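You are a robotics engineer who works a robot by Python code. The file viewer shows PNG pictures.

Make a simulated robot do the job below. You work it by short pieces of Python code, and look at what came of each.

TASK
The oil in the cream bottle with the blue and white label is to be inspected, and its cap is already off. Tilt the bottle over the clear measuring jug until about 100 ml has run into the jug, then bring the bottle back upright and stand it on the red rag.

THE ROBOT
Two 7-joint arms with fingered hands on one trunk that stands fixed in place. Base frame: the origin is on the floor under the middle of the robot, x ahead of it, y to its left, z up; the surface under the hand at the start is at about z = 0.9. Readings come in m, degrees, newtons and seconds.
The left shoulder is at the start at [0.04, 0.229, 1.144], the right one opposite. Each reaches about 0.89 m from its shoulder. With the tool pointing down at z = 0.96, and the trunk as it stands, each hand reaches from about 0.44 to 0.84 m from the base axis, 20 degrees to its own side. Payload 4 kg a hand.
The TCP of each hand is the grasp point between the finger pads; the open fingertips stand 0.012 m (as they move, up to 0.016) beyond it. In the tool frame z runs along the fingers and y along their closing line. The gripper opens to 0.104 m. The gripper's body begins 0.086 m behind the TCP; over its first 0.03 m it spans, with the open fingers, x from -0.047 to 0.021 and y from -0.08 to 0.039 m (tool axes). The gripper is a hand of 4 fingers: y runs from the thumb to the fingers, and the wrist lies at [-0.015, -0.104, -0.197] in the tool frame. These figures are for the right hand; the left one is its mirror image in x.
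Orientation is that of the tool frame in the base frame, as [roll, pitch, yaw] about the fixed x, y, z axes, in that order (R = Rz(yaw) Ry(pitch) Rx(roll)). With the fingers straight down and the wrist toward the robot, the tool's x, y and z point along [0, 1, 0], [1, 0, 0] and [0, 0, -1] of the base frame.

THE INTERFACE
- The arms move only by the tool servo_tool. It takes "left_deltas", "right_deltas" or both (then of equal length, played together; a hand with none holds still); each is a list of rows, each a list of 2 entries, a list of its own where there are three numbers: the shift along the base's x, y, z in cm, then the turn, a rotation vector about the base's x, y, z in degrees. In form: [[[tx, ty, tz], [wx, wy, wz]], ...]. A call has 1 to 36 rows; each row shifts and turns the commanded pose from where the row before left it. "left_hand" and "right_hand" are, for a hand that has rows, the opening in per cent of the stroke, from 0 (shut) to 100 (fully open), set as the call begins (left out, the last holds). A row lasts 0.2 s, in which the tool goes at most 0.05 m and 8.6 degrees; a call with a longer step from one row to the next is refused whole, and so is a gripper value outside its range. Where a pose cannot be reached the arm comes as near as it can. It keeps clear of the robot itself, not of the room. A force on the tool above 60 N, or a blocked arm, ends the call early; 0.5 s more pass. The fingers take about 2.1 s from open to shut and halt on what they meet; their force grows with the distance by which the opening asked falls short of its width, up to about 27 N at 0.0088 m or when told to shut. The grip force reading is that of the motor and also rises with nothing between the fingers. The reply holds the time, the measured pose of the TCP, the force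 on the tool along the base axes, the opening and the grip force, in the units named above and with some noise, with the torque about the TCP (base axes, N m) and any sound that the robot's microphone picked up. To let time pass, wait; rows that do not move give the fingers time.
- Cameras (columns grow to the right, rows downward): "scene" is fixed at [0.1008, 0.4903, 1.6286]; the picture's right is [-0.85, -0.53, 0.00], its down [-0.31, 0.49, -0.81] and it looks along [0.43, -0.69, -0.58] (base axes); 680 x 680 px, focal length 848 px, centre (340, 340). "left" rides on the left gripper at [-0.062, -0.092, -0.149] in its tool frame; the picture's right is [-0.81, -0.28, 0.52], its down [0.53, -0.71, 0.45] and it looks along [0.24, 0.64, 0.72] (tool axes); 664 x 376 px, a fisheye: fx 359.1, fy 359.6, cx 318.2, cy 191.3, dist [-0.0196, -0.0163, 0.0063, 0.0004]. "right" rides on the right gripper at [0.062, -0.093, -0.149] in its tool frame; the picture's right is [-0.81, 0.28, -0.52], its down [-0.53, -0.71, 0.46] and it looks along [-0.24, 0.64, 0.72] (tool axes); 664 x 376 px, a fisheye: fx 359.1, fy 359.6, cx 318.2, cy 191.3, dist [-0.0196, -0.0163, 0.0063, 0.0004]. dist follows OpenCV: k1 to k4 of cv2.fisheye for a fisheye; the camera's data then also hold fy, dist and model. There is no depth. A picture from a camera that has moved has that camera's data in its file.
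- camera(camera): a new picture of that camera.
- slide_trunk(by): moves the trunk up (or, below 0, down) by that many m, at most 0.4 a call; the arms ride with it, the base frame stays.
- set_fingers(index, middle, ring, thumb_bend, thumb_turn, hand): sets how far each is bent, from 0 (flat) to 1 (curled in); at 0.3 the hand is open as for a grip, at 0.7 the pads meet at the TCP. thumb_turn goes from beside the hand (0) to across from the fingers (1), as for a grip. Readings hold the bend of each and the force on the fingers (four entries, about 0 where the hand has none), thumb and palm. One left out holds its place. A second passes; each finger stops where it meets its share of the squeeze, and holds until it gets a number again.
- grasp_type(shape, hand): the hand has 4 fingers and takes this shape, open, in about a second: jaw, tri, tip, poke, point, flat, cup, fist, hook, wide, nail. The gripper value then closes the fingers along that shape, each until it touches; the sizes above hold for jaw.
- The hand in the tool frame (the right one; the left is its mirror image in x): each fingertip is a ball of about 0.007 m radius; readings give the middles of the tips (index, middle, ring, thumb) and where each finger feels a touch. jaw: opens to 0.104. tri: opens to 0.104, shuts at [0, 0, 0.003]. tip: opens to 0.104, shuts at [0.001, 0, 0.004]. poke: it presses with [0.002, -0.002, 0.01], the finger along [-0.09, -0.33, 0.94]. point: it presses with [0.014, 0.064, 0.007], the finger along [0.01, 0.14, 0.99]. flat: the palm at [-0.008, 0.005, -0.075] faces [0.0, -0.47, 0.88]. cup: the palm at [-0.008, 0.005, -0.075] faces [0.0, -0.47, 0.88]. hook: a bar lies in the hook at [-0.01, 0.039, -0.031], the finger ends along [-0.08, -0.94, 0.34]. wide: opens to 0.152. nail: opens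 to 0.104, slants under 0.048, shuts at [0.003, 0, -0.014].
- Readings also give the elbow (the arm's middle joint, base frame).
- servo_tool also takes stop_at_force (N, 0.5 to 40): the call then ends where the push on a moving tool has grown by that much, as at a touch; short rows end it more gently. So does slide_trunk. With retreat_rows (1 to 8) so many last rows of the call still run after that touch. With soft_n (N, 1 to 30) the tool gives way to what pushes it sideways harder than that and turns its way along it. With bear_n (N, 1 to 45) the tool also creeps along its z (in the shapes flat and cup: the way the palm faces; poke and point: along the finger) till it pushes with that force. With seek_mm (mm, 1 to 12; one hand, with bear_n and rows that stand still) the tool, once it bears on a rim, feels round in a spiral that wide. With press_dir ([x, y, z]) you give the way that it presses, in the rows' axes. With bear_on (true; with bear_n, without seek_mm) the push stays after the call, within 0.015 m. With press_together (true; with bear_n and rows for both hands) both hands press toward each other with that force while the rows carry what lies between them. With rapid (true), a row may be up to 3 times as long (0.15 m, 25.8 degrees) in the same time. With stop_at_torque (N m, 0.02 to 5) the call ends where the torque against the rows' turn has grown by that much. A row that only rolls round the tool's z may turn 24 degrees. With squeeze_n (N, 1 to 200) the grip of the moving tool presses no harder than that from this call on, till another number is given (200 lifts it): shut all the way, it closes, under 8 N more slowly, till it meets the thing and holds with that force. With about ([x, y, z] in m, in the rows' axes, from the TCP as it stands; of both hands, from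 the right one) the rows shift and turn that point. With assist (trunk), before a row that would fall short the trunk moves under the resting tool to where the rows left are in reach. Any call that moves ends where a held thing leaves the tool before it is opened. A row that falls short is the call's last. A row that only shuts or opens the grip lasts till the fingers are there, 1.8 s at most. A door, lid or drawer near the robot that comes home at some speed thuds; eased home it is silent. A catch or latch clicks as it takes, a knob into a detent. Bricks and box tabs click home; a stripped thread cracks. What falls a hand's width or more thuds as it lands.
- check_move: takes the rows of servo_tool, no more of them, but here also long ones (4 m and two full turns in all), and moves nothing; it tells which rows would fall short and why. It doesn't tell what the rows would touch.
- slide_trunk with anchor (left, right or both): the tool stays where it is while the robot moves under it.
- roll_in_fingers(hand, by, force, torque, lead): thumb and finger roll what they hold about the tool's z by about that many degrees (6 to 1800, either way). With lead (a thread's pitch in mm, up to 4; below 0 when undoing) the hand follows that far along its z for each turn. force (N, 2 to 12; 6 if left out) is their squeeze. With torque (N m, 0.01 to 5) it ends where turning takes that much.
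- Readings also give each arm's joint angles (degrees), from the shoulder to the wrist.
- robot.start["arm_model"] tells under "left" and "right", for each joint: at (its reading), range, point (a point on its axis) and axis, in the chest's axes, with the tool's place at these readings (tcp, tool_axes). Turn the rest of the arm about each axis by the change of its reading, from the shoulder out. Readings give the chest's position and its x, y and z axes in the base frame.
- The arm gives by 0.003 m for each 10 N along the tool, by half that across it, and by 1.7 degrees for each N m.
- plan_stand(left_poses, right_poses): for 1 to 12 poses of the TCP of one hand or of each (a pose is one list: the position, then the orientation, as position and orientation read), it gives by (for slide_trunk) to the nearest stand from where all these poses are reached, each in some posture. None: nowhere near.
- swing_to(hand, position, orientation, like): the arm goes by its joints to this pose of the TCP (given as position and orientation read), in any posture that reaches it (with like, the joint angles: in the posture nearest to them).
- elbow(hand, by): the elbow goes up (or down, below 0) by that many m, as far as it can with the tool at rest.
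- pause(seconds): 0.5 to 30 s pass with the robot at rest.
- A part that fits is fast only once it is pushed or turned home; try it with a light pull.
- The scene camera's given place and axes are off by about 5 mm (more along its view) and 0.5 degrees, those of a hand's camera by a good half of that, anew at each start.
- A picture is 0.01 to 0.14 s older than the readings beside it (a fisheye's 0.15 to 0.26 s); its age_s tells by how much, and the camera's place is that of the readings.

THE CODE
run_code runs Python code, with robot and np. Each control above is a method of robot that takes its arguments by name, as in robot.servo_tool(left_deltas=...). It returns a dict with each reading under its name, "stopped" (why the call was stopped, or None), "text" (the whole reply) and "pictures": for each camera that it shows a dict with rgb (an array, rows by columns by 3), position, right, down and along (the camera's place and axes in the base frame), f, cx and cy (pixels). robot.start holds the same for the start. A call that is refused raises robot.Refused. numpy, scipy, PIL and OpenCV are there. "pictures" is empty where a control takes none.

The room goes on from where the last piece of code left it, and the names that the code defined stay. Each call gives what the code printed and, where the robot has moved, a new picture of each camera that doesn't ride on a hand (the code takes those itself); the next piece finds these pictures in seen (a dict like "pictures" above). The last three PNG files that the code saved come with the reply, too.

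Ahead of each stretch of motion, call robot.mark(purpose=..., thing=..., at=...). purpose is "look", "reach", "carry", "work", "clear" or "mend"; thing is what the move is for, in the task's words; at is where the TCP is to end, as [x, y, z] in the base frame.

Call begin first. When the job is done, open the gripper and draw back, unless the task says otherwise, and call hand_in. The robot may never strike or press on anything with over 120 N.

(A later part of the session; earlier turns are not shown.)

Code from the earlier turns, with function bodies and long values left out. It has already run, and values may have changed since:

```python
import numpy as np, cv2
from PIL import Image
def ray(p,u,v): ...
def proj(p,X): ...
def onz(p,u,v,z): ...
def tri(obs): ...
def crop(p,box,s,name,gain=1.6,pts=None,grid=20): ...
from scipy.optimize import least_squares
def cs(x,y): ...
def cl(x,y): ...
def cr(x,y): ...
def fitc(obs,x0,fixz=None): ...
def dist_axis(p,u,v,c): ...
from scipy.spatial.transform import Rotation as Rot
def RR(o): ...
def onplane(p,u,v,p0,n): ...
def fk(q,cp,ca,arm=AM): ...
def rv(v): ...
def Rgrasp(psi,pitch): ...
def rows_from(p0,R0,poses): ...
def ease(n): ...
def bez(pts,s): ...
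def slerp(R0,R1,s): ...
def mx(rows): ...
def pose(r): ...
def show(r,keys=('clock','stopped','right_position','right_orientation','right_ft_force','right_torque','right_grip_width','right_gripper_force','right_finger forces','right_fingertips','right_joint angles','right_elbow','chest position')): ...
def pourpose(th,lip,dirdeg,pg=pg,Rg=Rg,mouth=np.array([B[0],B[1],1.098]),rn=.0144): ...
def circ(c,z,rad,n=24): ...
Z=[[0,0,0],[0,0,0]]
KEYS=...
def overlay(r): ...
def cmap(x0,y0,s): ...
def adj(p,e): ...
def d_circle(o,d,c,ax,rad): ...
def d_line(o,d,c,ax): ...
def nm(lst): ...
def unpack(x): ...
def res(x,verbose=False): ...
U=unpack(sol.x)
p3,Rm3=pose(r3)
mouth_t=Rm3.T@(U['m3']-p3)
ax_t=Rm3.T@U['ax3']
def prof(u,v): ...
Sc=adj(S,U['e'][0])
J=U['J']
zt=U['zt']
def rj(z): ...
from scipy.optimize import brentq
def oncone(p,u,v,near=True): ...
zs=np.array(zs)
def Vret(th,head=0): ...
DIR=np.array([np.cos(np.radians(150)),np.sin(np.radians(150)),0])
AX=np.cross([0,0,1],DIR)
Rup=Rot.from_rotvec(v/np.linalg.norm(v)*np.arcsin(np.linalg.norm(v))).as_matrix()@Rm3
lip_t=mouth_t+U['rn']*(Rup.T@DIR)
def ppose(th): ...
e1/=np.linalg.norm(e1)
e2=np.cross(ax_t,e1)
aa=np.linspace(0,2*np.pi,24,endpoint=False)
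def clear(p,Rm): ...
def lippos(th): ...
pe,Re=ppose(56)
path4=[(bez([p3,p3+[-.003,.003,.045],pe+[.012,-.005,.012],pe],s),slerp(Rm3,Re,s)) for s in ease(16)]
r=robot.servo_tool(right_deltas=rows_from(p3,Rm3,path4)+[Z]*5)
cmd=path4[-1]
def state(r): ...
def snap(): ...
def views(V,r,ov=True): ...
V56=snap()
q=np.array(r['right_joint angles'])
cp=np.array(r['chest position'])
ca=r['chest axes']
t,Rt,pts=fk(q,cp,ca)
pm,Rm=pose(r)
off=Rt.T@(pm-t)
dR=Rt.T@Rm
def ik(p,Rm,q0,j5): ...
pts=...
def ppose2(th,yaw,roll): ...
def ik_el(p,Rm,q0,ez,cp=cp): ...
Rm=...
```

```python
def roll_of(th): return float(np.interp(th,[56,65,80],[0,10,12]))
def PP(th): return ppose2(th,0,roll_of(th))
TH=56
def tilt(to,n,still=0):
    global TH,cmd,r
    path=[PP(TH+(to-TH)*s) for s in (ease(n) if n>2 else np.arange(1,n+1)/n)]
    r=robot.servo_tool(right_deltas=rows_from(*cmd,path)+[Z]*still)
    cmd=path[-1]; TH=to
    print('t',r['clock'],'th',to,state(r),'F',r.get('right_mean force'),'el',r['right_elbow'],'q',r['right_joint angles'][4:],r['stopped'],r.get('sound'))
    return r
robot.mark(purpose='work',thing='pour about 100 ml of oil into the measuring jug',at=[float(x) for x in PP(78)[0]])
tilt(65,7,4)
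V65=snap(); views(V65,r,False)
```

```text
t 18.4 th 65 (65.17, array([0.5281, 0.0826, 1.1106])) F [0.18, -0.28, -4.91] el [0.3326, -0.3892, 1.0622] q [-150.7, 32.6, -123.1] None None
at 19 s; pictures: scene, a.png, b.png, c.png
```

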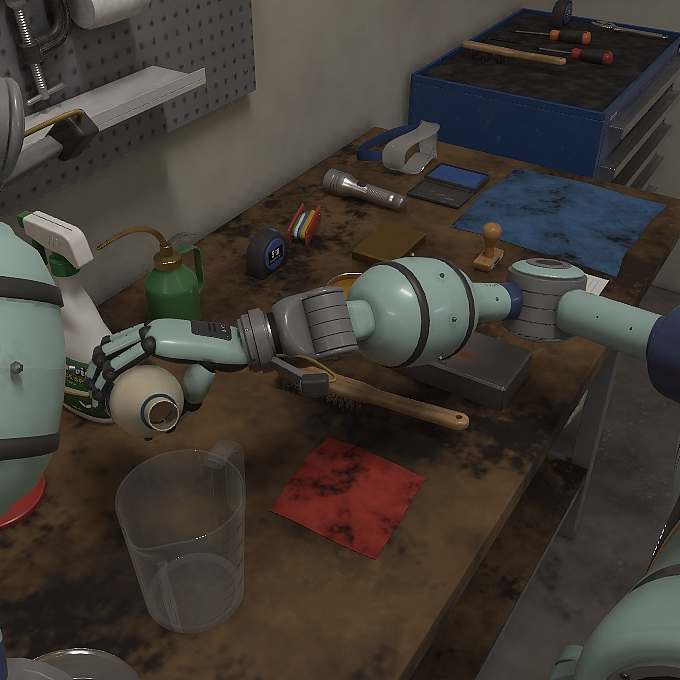

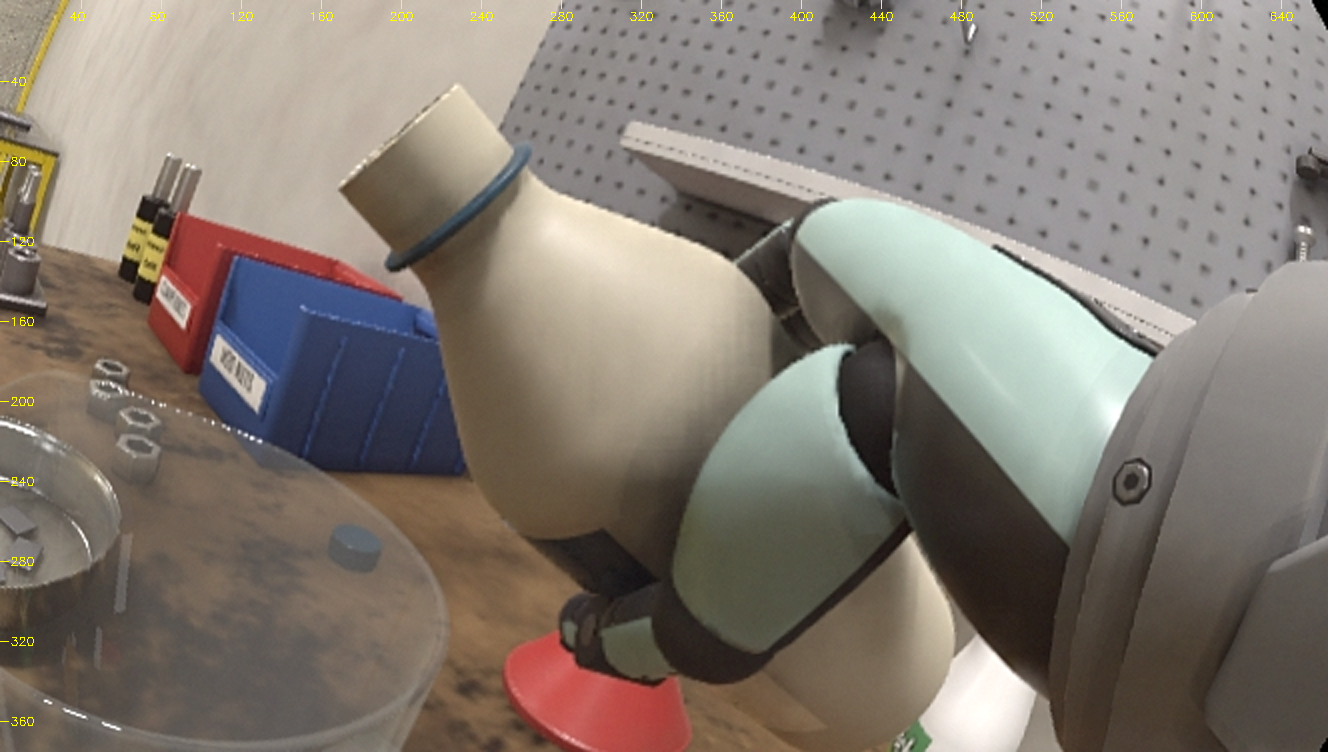

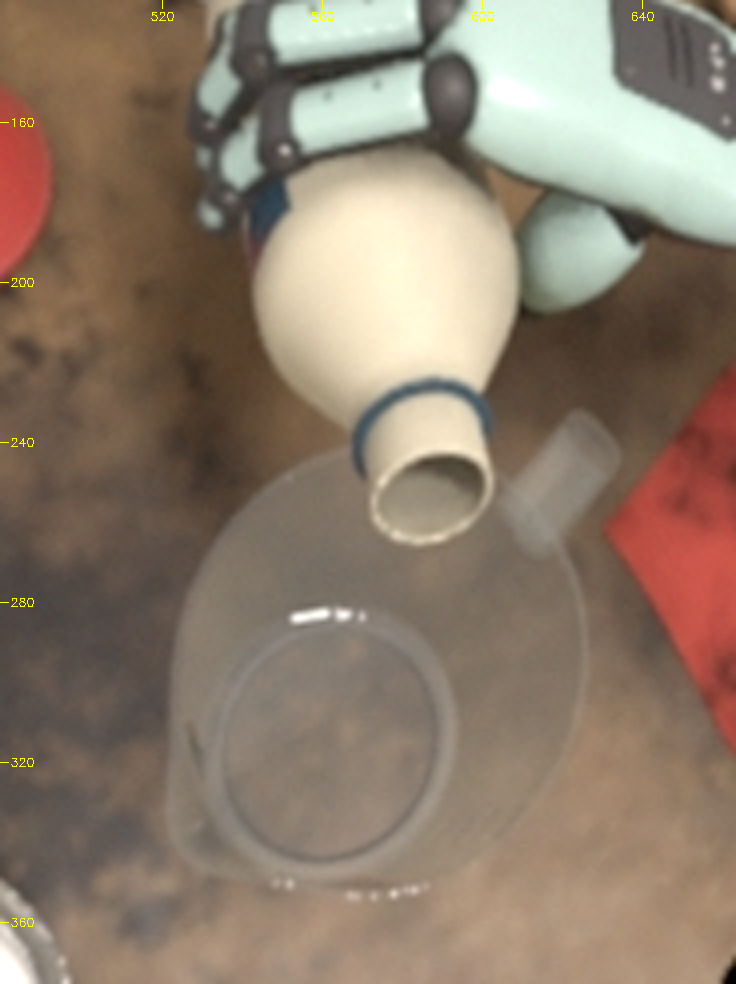

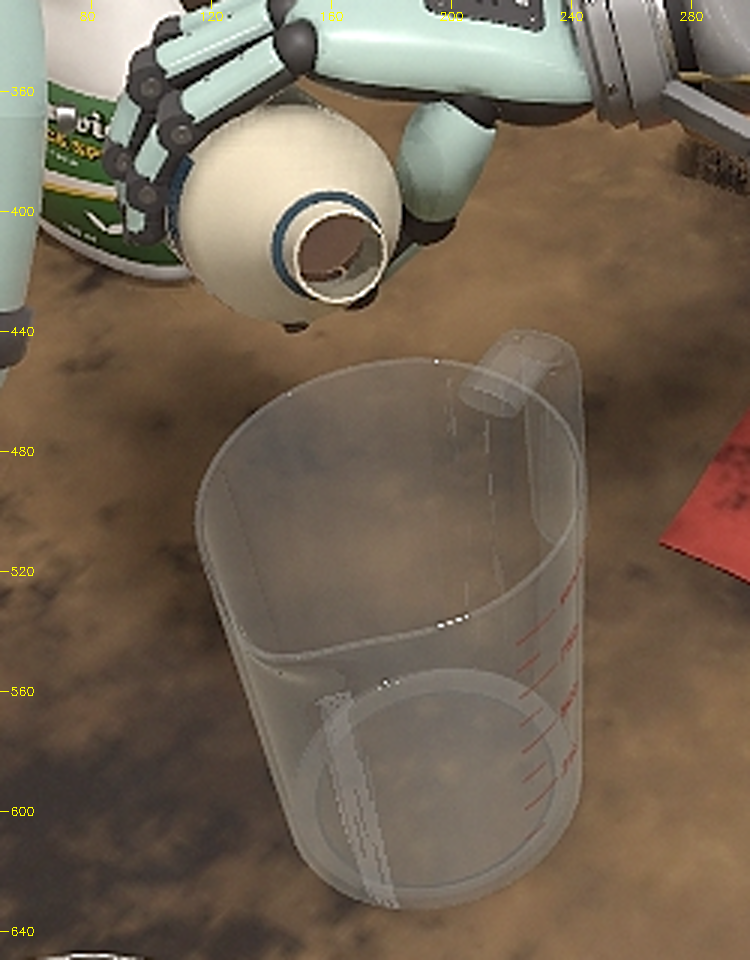

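```python
tilt(73,7,4)
V73=snap(); views(V73,r,False)
```

```text
t 20.9 th 73 (73.17, array([0.5274, 0.0828, 1.1009])) F [0.18, -0.06, -5.05] el [0.3356, -0.3874, 1.0642] q [-154.5, 32.3, -126.7] None None
at 22 s; pictures: scene, a.png, b.png, c.png
```

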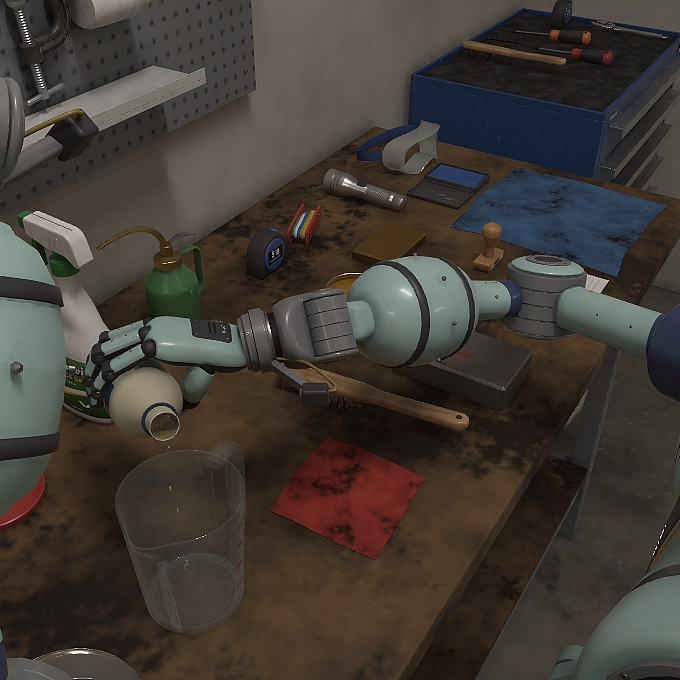

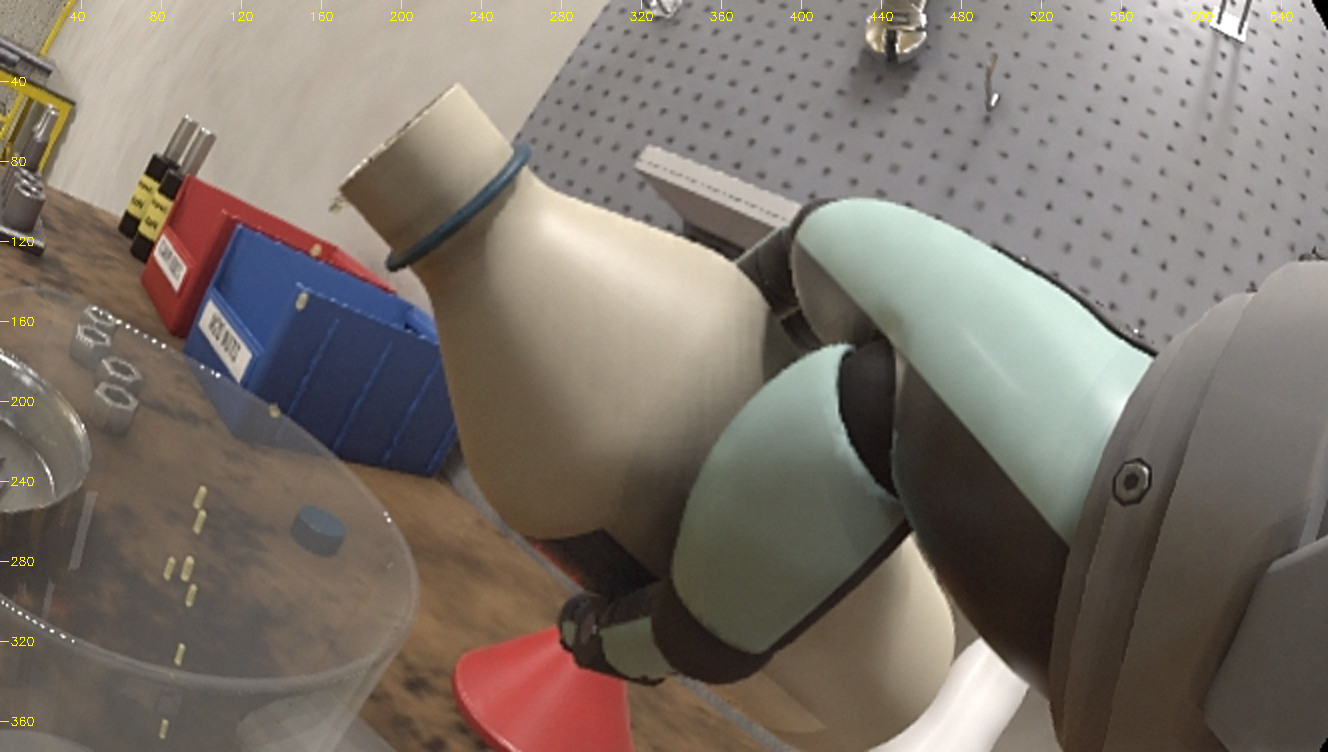

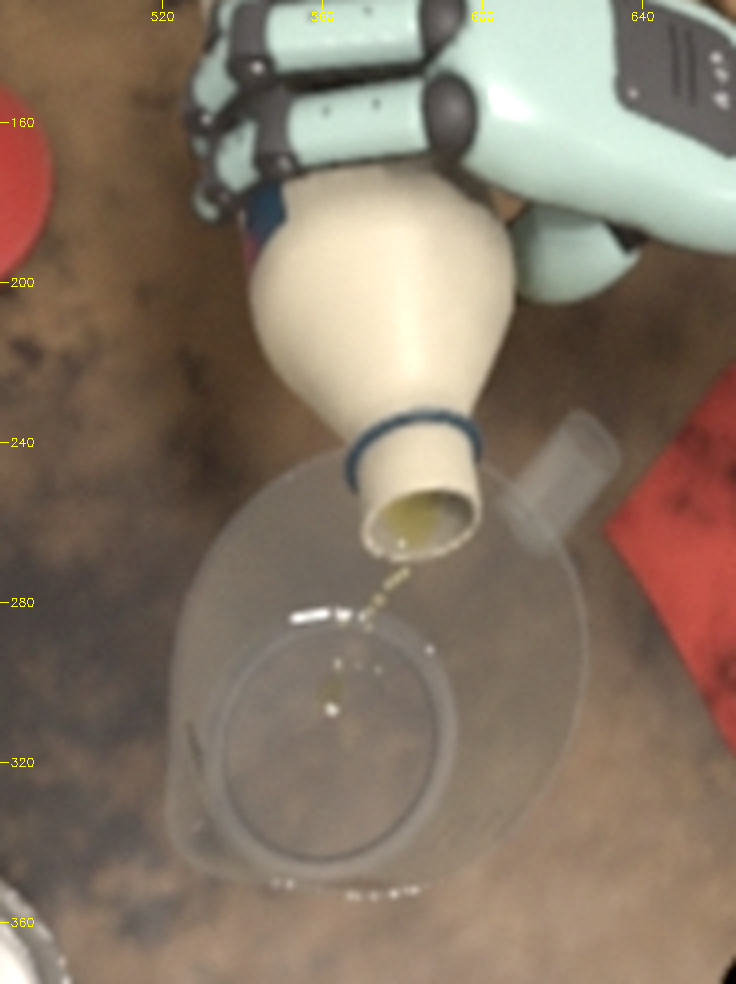

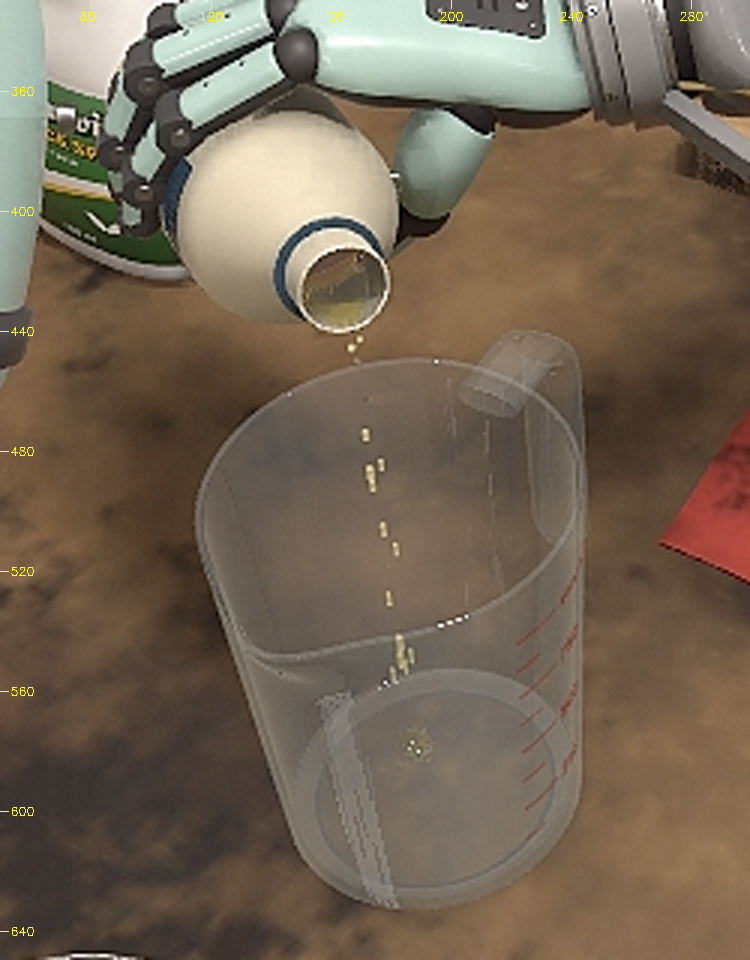

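```python
tilt(77,5,8)
V77=snap(); views(V77,r,False)
```

```text
t 27.8 th 77 (77.23, array([0.5268, 0.0813, 1.0961])) F [0.09, 0.22, -4.78] el [0.3362, -0.3903, 1.0648] q [-156.6, 32.7, -128.4] None None
at 29 s; pictures: scene, a.png, b.png, c.png
```

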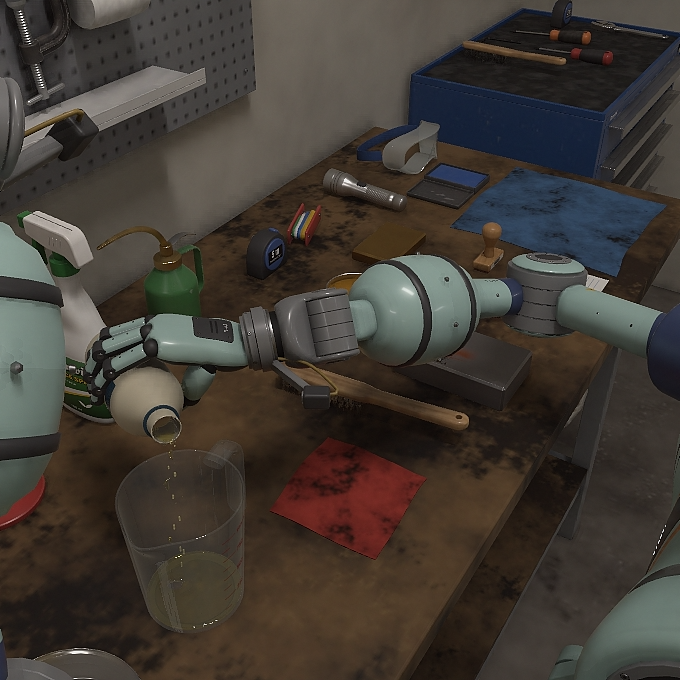

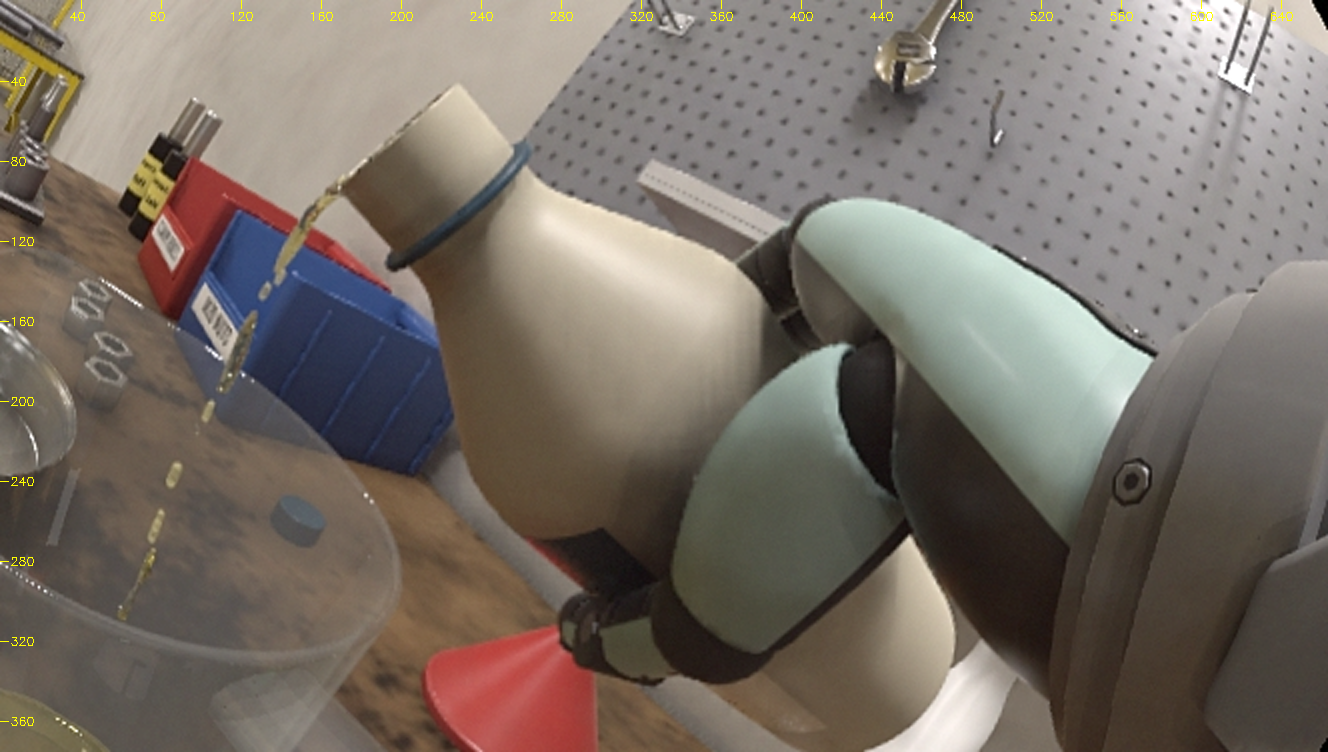

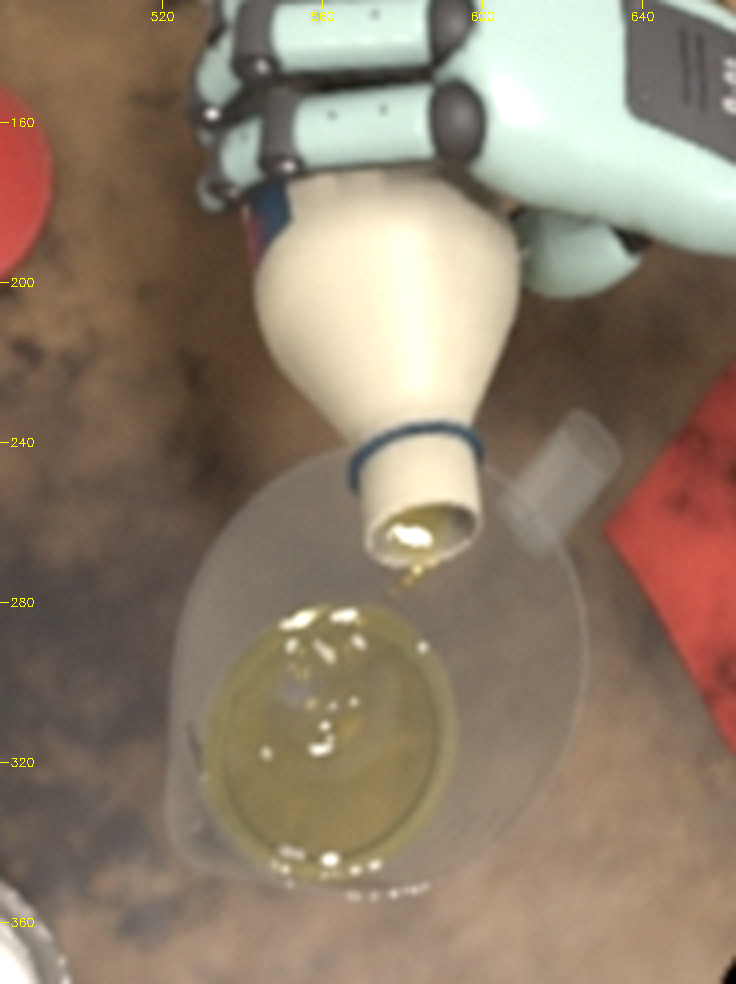

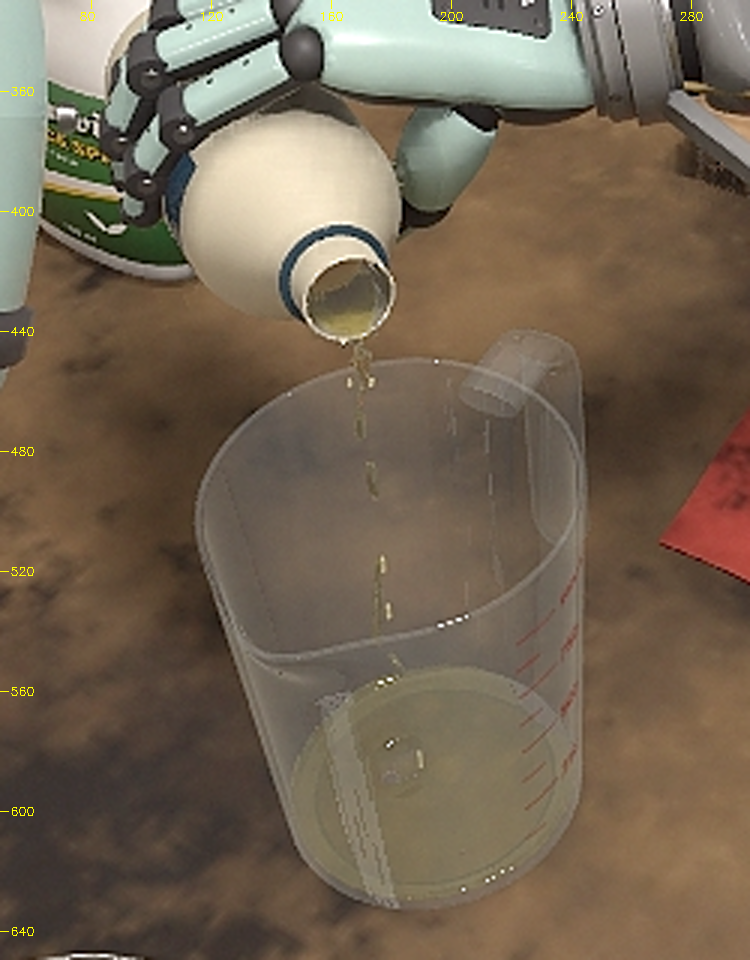

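```python
from scipy.ndimage import map_coordinates, gaussian_filter
def yel(rgb):
    a=rgb.astype(float)+1; return gaussian_filter(a[...,1],.6)/gaussian_filter(a[...,2],.6)
y0=(yel(V65['scene']['rgb'])+yel(V56['scene']['rgb']))/2
ZF=.903
def rin(z): return .0474+(z-ZF)*.064
def vol(z): 
    a,b=rin(ZF),rin(z); return np.pi*(z-ZF)*(a*a+a*b+b*b)/3*1e6
print([round(vol(z)) for z in zs])
cpx=proj(Sc,[*J,.908])[0]
ANG=np.radians(np.arange(0,360,4))
def edges(rgb):
    D=yel(rgb)/y0-1; out=[]
    rr=np.arange(20,62,.1)
    for a in ANG:
        v=map_coordinates(D,[cpx[1]+rr*np.sin(a),cpx[0]+rr*np.cos(a)],order=1)
        hi=np.median(v[:100]); idx=np.where(v>hi*.5)[0]
        k=idx[np.r_[np.diff(idx)>30,True]][0] if len(idx) else 0
        lo=np.median(v[max(0,k-45):max(1,k-15)]); j=np.where(v[:k+15]>lo*.5)[0]
        out.append(rr[j[-1]] if len(j) else np.nan)
    return np.array(out),D
def hull_r(c,z,dr):
    X=np.vstack([circ(c,ZF,rin(ZF)+dr,90),circ(c,z,rin(z)+dr,90)]); uv=proj(Sc,X)-cpx
    from scipy.spatial import ConvexHull
    eq=ConvexHull(uv).equations; dd=np.stack([np.cos(ANG),np.sin(ANG)],1)@eq[:,:2].T
    return np.where(dd>1e-6,-eq[:,2]/np.maximum(dd,1e-6),1e9).min(1)
def level(rgb,fix=None):
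    e,D=edges(rgb); ok=np.isfinite(e)
    if fix is None:
        s=least_squares(lambda x:(hull_r(x[:2],x[2],x[3])-e)[ok],[*J,.91,0],loss='soft_l1',f_scale=.3,x_scale=.001,diff_step=None); x=s.x
    else:
        s=least_squares(lambda x:(hull_r(fix[:2],x[0],fix[2])-e)[ok],[.91],loss='soft_l1',f_scale=.3,x_scale=.001); x=np.array([*fix[:2],s.x[0],fix[2]])
    return x,vol(x[2]),np.median(abs(s.fun)),e,D
x,v,md,e,D=level(V77['scene']['rgb']); print(x.round(4),v,md)
sp=seen['scene']
x2,v2,md2,e2_,D2=level(sp['rgb']); print(x2.round(4),v2,md2)
Vn=snap()
x3,v3,md3,e3,D3=level(Vn['scene']['rgb']); print(x3.round(4),v3,md3)
crop(Vn['scene'],(135,525,255,640),8,'a.png',pts=np.stack([cpx[0]+e3*np.cos(ANG),cpx[1]+e3*np.sin(ANG)],1),gain=2.2)
Image.fromarray(cv2.resize(np.clip(D3[525:640,135:255]*500+50,0,255).astype(np.uint8),None,fx=6,fy=6,interpolation=cv2.INTER_CUBIC)).save('b.png')
crop(Vn['right'],(0,0,664,376),2,'c.png',grid=40)
```

```text
[124, 249, 372, 494, 608, 734, 853, 978]
[ 5.218e-01  8.990e-02  9.063e-01 -4.000e-04] 23.31489559529827 0.36227606708770566
[ 0.5216  0.0895  0.9076 -0.    ] 32.76045975121194 0.2649784277530962
[ 5.218e-01  8.940e-02  9.089e-01 -1.000e-04] 42.11501781375842 0.18631046080289337
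at 33 s; pictures: a.png, b.png, c.png
```

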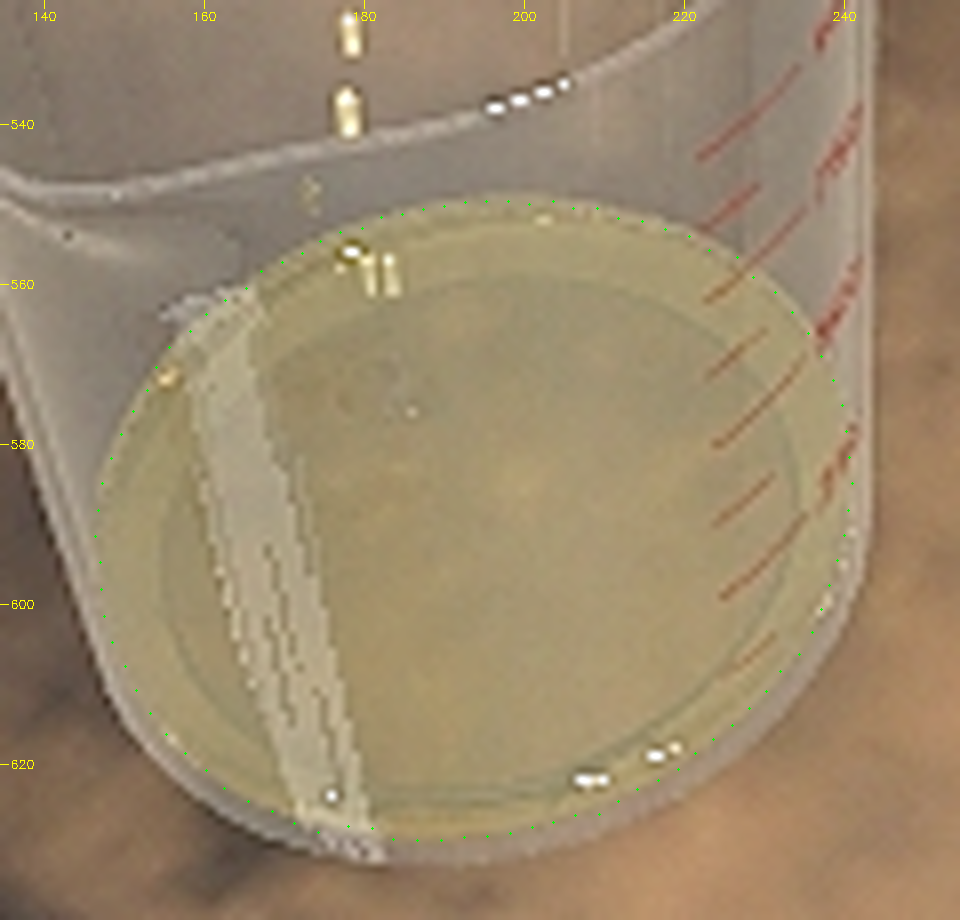

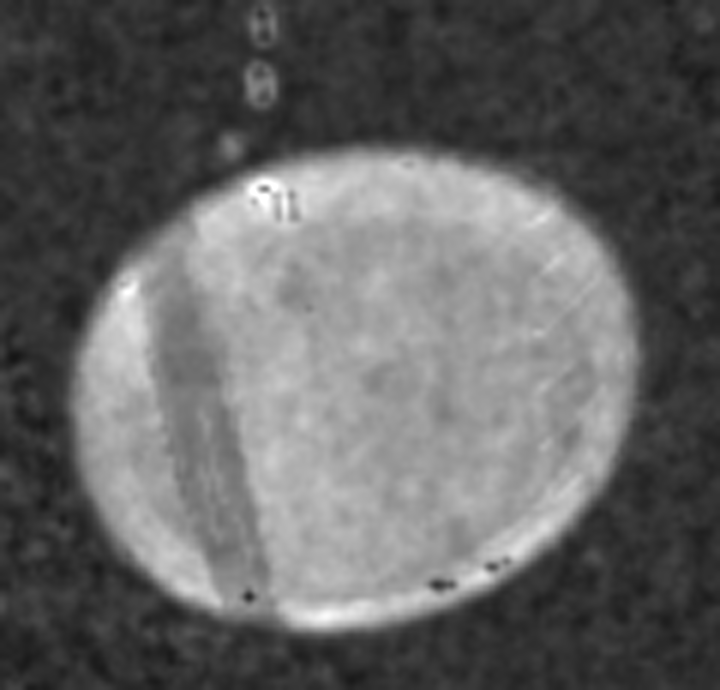

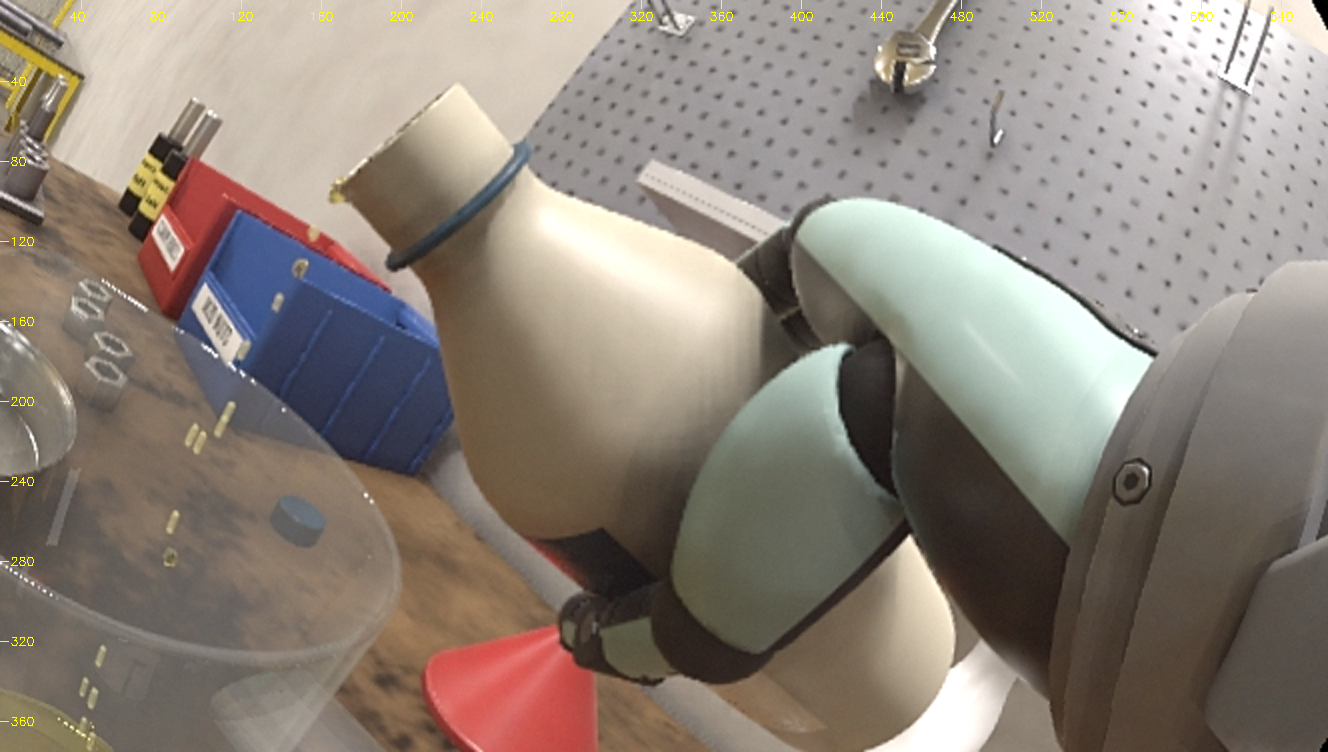

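```python
import time
FIX=np.array([.5218,.0894,-.0001])
ztab=np.linspace(.904,.926,45); htab=np.array([hull_r(FIX[:2],z,FIX[2]) for z in ztab])
far=(htab[-1]-htab[0])>8
def quick(rgb):
    sub=np.ones(rgb.shape[:2]); sub[520:660,120:270]=yel(rgb[520:660,120:270])/y0[520:660,120:270]; D=sub-1
    rr=np.arange(20,62,.1); zz=[]
    for i in np.where(far)[0]:
        a=ANG[i]; v=map_coordinates(D,[cpx[1]+rr*np.sin(a),cpx[0]+rr*np.cos(a)],order=1)
        hi=np.median(v[:100]); idx=np.where(v>hi*.5)[0]
        if not len(idx): continue
        k=idx[np.r_[np.diff(idx)>30,True]][0]; lo=np.median(v[max(0,k-45):max(1,k-15)]); j=np.where(v[:k+15]>lo*.5)[0]
        if len(j): zz.append(np.interp(rr[j[-1]],htab[:,i],ztab))
    return vol(np.median(zz))
print('check',quick(Vn['scene']['rgb']),quick(V77['scene']['rgb']))
tilt(80.5,4,5)
log=[];frames=[]
for i in range(24):
    im=robot.camera(camera='scene')['pictures']['scene']; v=quick(im['rgb']); frames.append(im); log.append(v)
    if v>=96.5: break
    if len(log)>6 and log[-1]-log[-5]<1.5: break
    rp=robot.pause(seconds=.5); print(rp['clock'],round(v,1),rp.get('right_mean force'))
print('last',v)
if v>=94:
    ths=[78,74,69,64.5,61,58.5,57]
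    path=[PP(t) for t in ths]
    r=robot.servo_tool(right_deltas=rows_from(*cmd,path)+[Z]*3); cmd=path[-1]; TH=ths[-1]; show(r,KEYS)
Ve=snap(); print(quick(Ve['scene']['rgb'])); views(Ve,r,False)
```

```text
check 41.950723991122175 19.156672382083894
t 37.8 th 80.5 (80.55, array([0.5262, 0.0829, 1.0944])) F [0.04, 0.03, -4.53] el [0.3391, -0.3902, 1.0716] q [-157.4, 32.5, -130.2] None None
38.9 62.8 [-0.43, -0.44, -4.51]
39.9 71.3 [0.61, 0.45, -4.43]
41.0 80.5 [0.08, -0.34, -4.12]
42.0 81.9 [-0.09, 0.16, -3.97]
43.0 82.4 [-0.12, 0.15, -4.22]
44.1 87.0 [0.05, -0.42, -3.95]
45.1 88.2 [0.17, 0.0, -3.78]
46.2 89.8 [0.25, 0.19, -4.23]
47.2 94.1 [-0.02, -0.08, -4.06]
48.2 96.2 [-0.51, 0.19, -3.95]
49.2 96.0 [-0.03, -0.21, -3.83]
last 97.18418335635478
clock 51.8
stopped None
right_position [0.6214, 0.0575, 1.0718]
right_orientation [129.6, -20.3, 130.3]
right_ft_force [0.7, 0.0, -4.0]
right_mean force [0.06, -0.03, -3.96]
right_torque [0.14, 0.05, -0.02]
right_grip_width 0.0458
right_gripper_force 27.3
right_finger forces [26.5, 7.5, 3.0, 0.0, 38.1, 0.1]
right_touch [[0.0082, 0.0329, -0.0247], [-0.0113, 0.025, 0.0014], [-0.0282, 0.0288, -0.0015], [0.0002, -0.0343, -0.0136]]
right_joint angles [60.9, 28.8, -58.5, 108.4, -161.9, 35.9, -113.8]
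right_elbow [0.3227, -0.374, 1.0044]
sound None
88.0722918258825
at 52 s; pictures: scene, a.png, b.png, c.png
```

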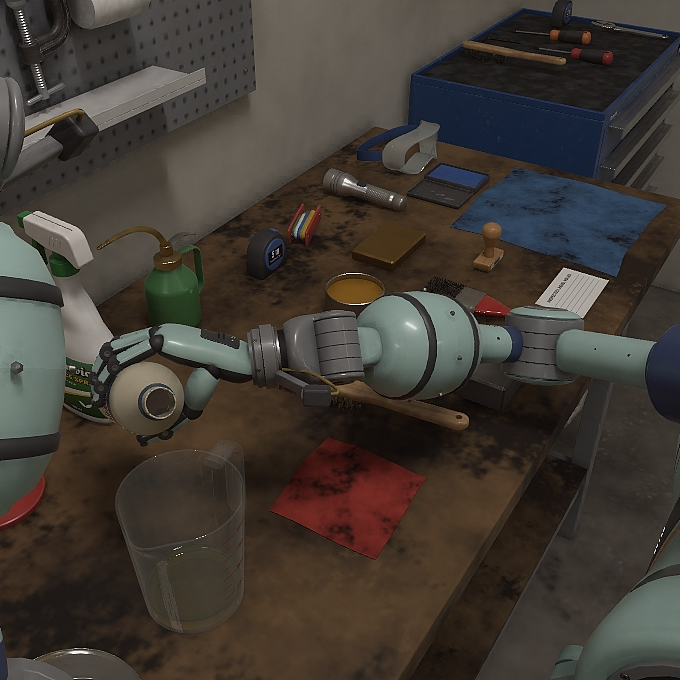

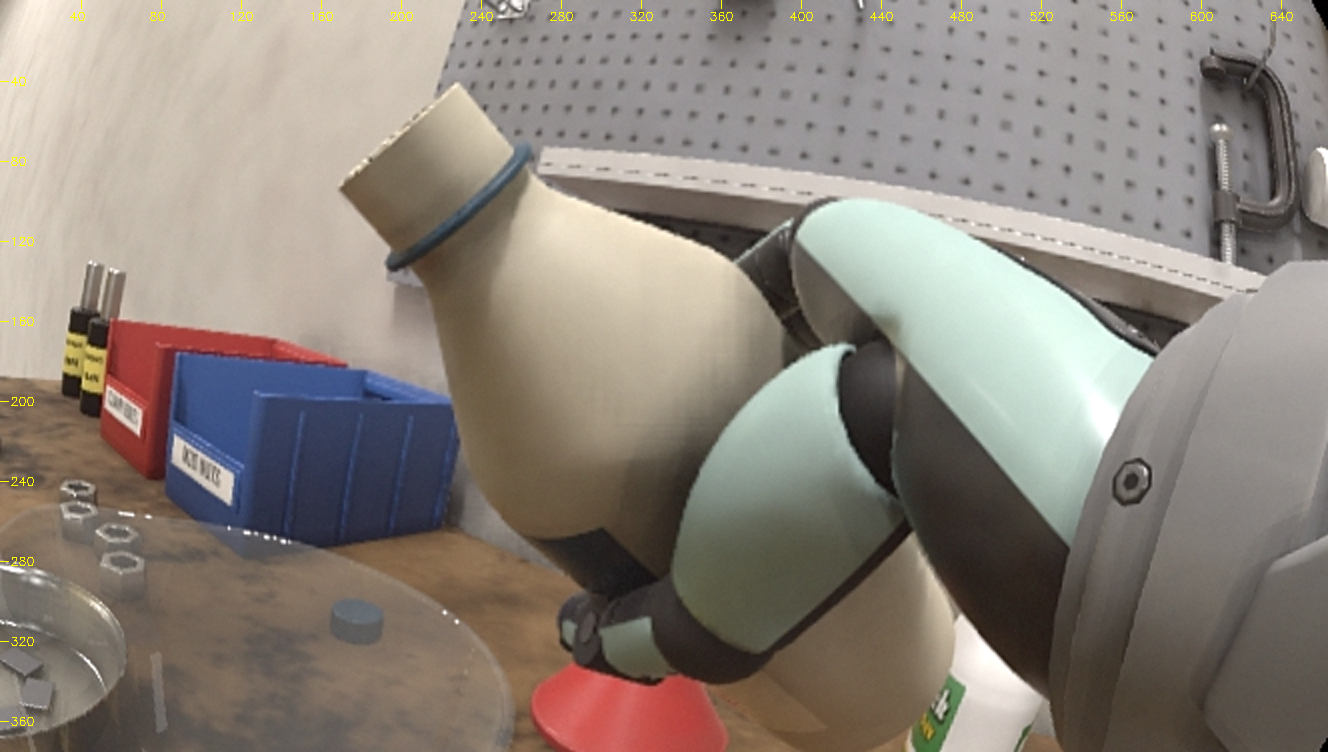

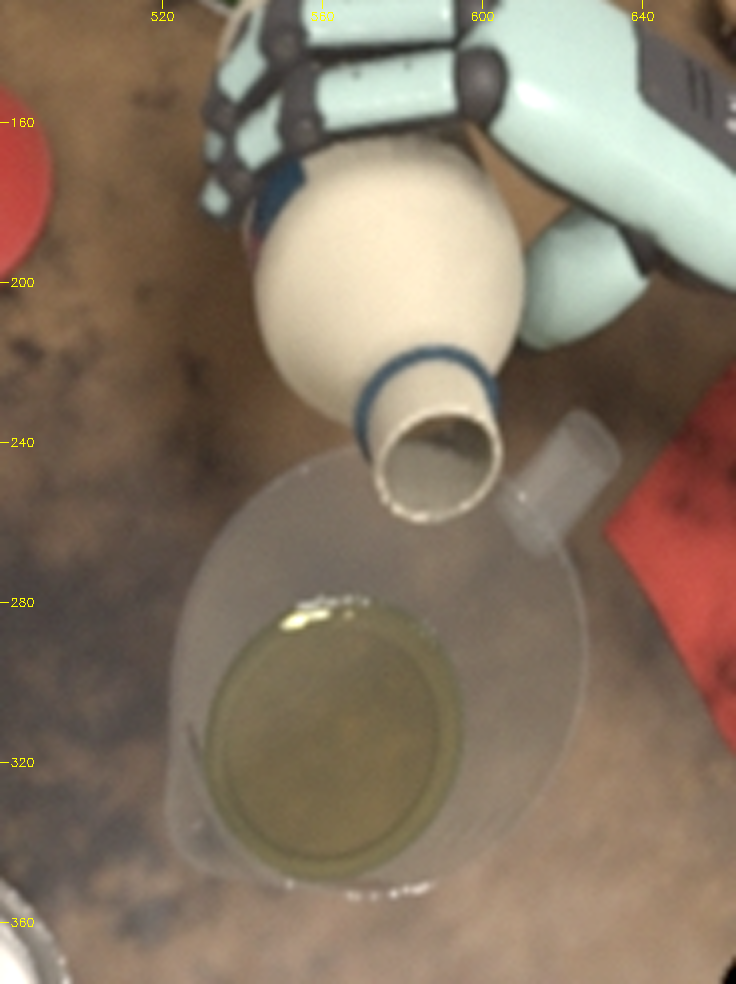

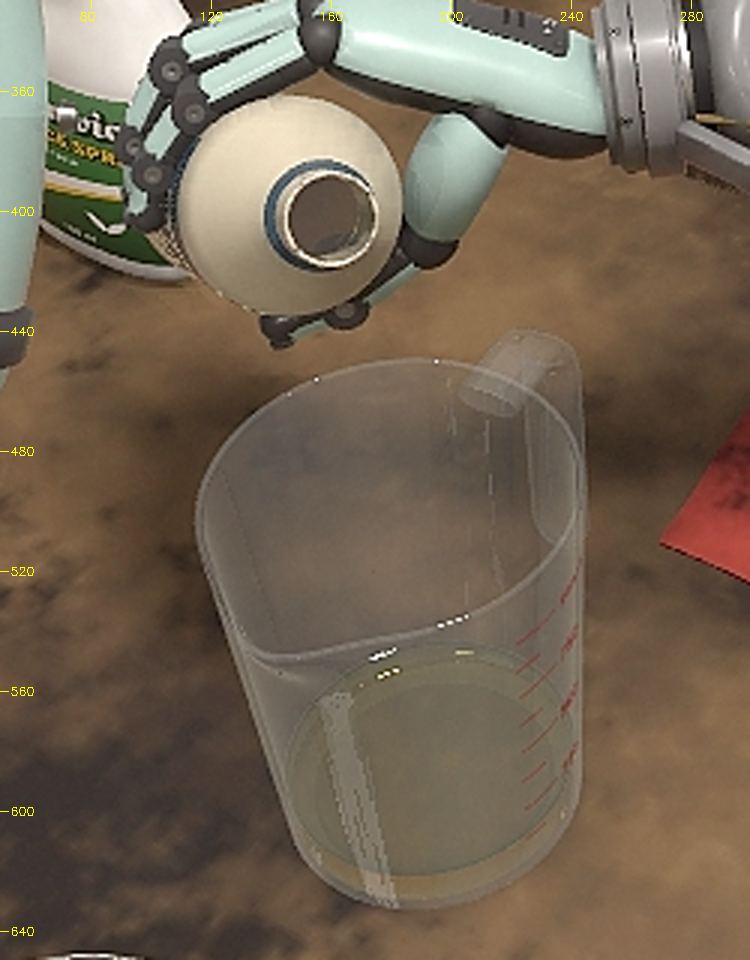

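```python
ims=[robot.camera(camera='scene')['pictures']['scene'] for _ in range(4)]
avg=dict(ims[0]); avg['rgb']=np.mean([i['rgb'].astype(float) for i in ims],0)
x,v,md,e,D=level(avg['rgb']); print(x.round(4),v,md,quick(avg['rgb']))
x_,v_,md_,e_,D_=level(frames[-1]['rgb']); print(x_.round(4),v_,md_)
z100=brentq(lambda z:vol(z)-100,.9,.95); z125=brentq(lambda z:vol(z)-125,.9,.95)
crop(avg,(135,525,255,640),9,'a.png',gain=2.4)
crop(avg,(135,525,255,640),9,'b.png',gain=2.4,pts=np.vstack([proj(Sc,circ(FIX[:2],z100,rin(z100),60))]))
crop(frames[-1],(135,525,255,640),9,'c.png',gain=2.4,pts=np.vstack([proj(Sc,circ(FIX[:2],z100,rin(z100),60))]))
```

```text
[5.226e-01 8.900e-02 9.140e-01 2.000e-04] 79.07830687020095 0.2991024596624392 88.23660799632637
[5.227e-01 8.820e-02 9.145e-01 3.000e-04] 82.73158793169551 0.14674140505820787
at 52 s; pictures: a.png, b.png, c.png
```

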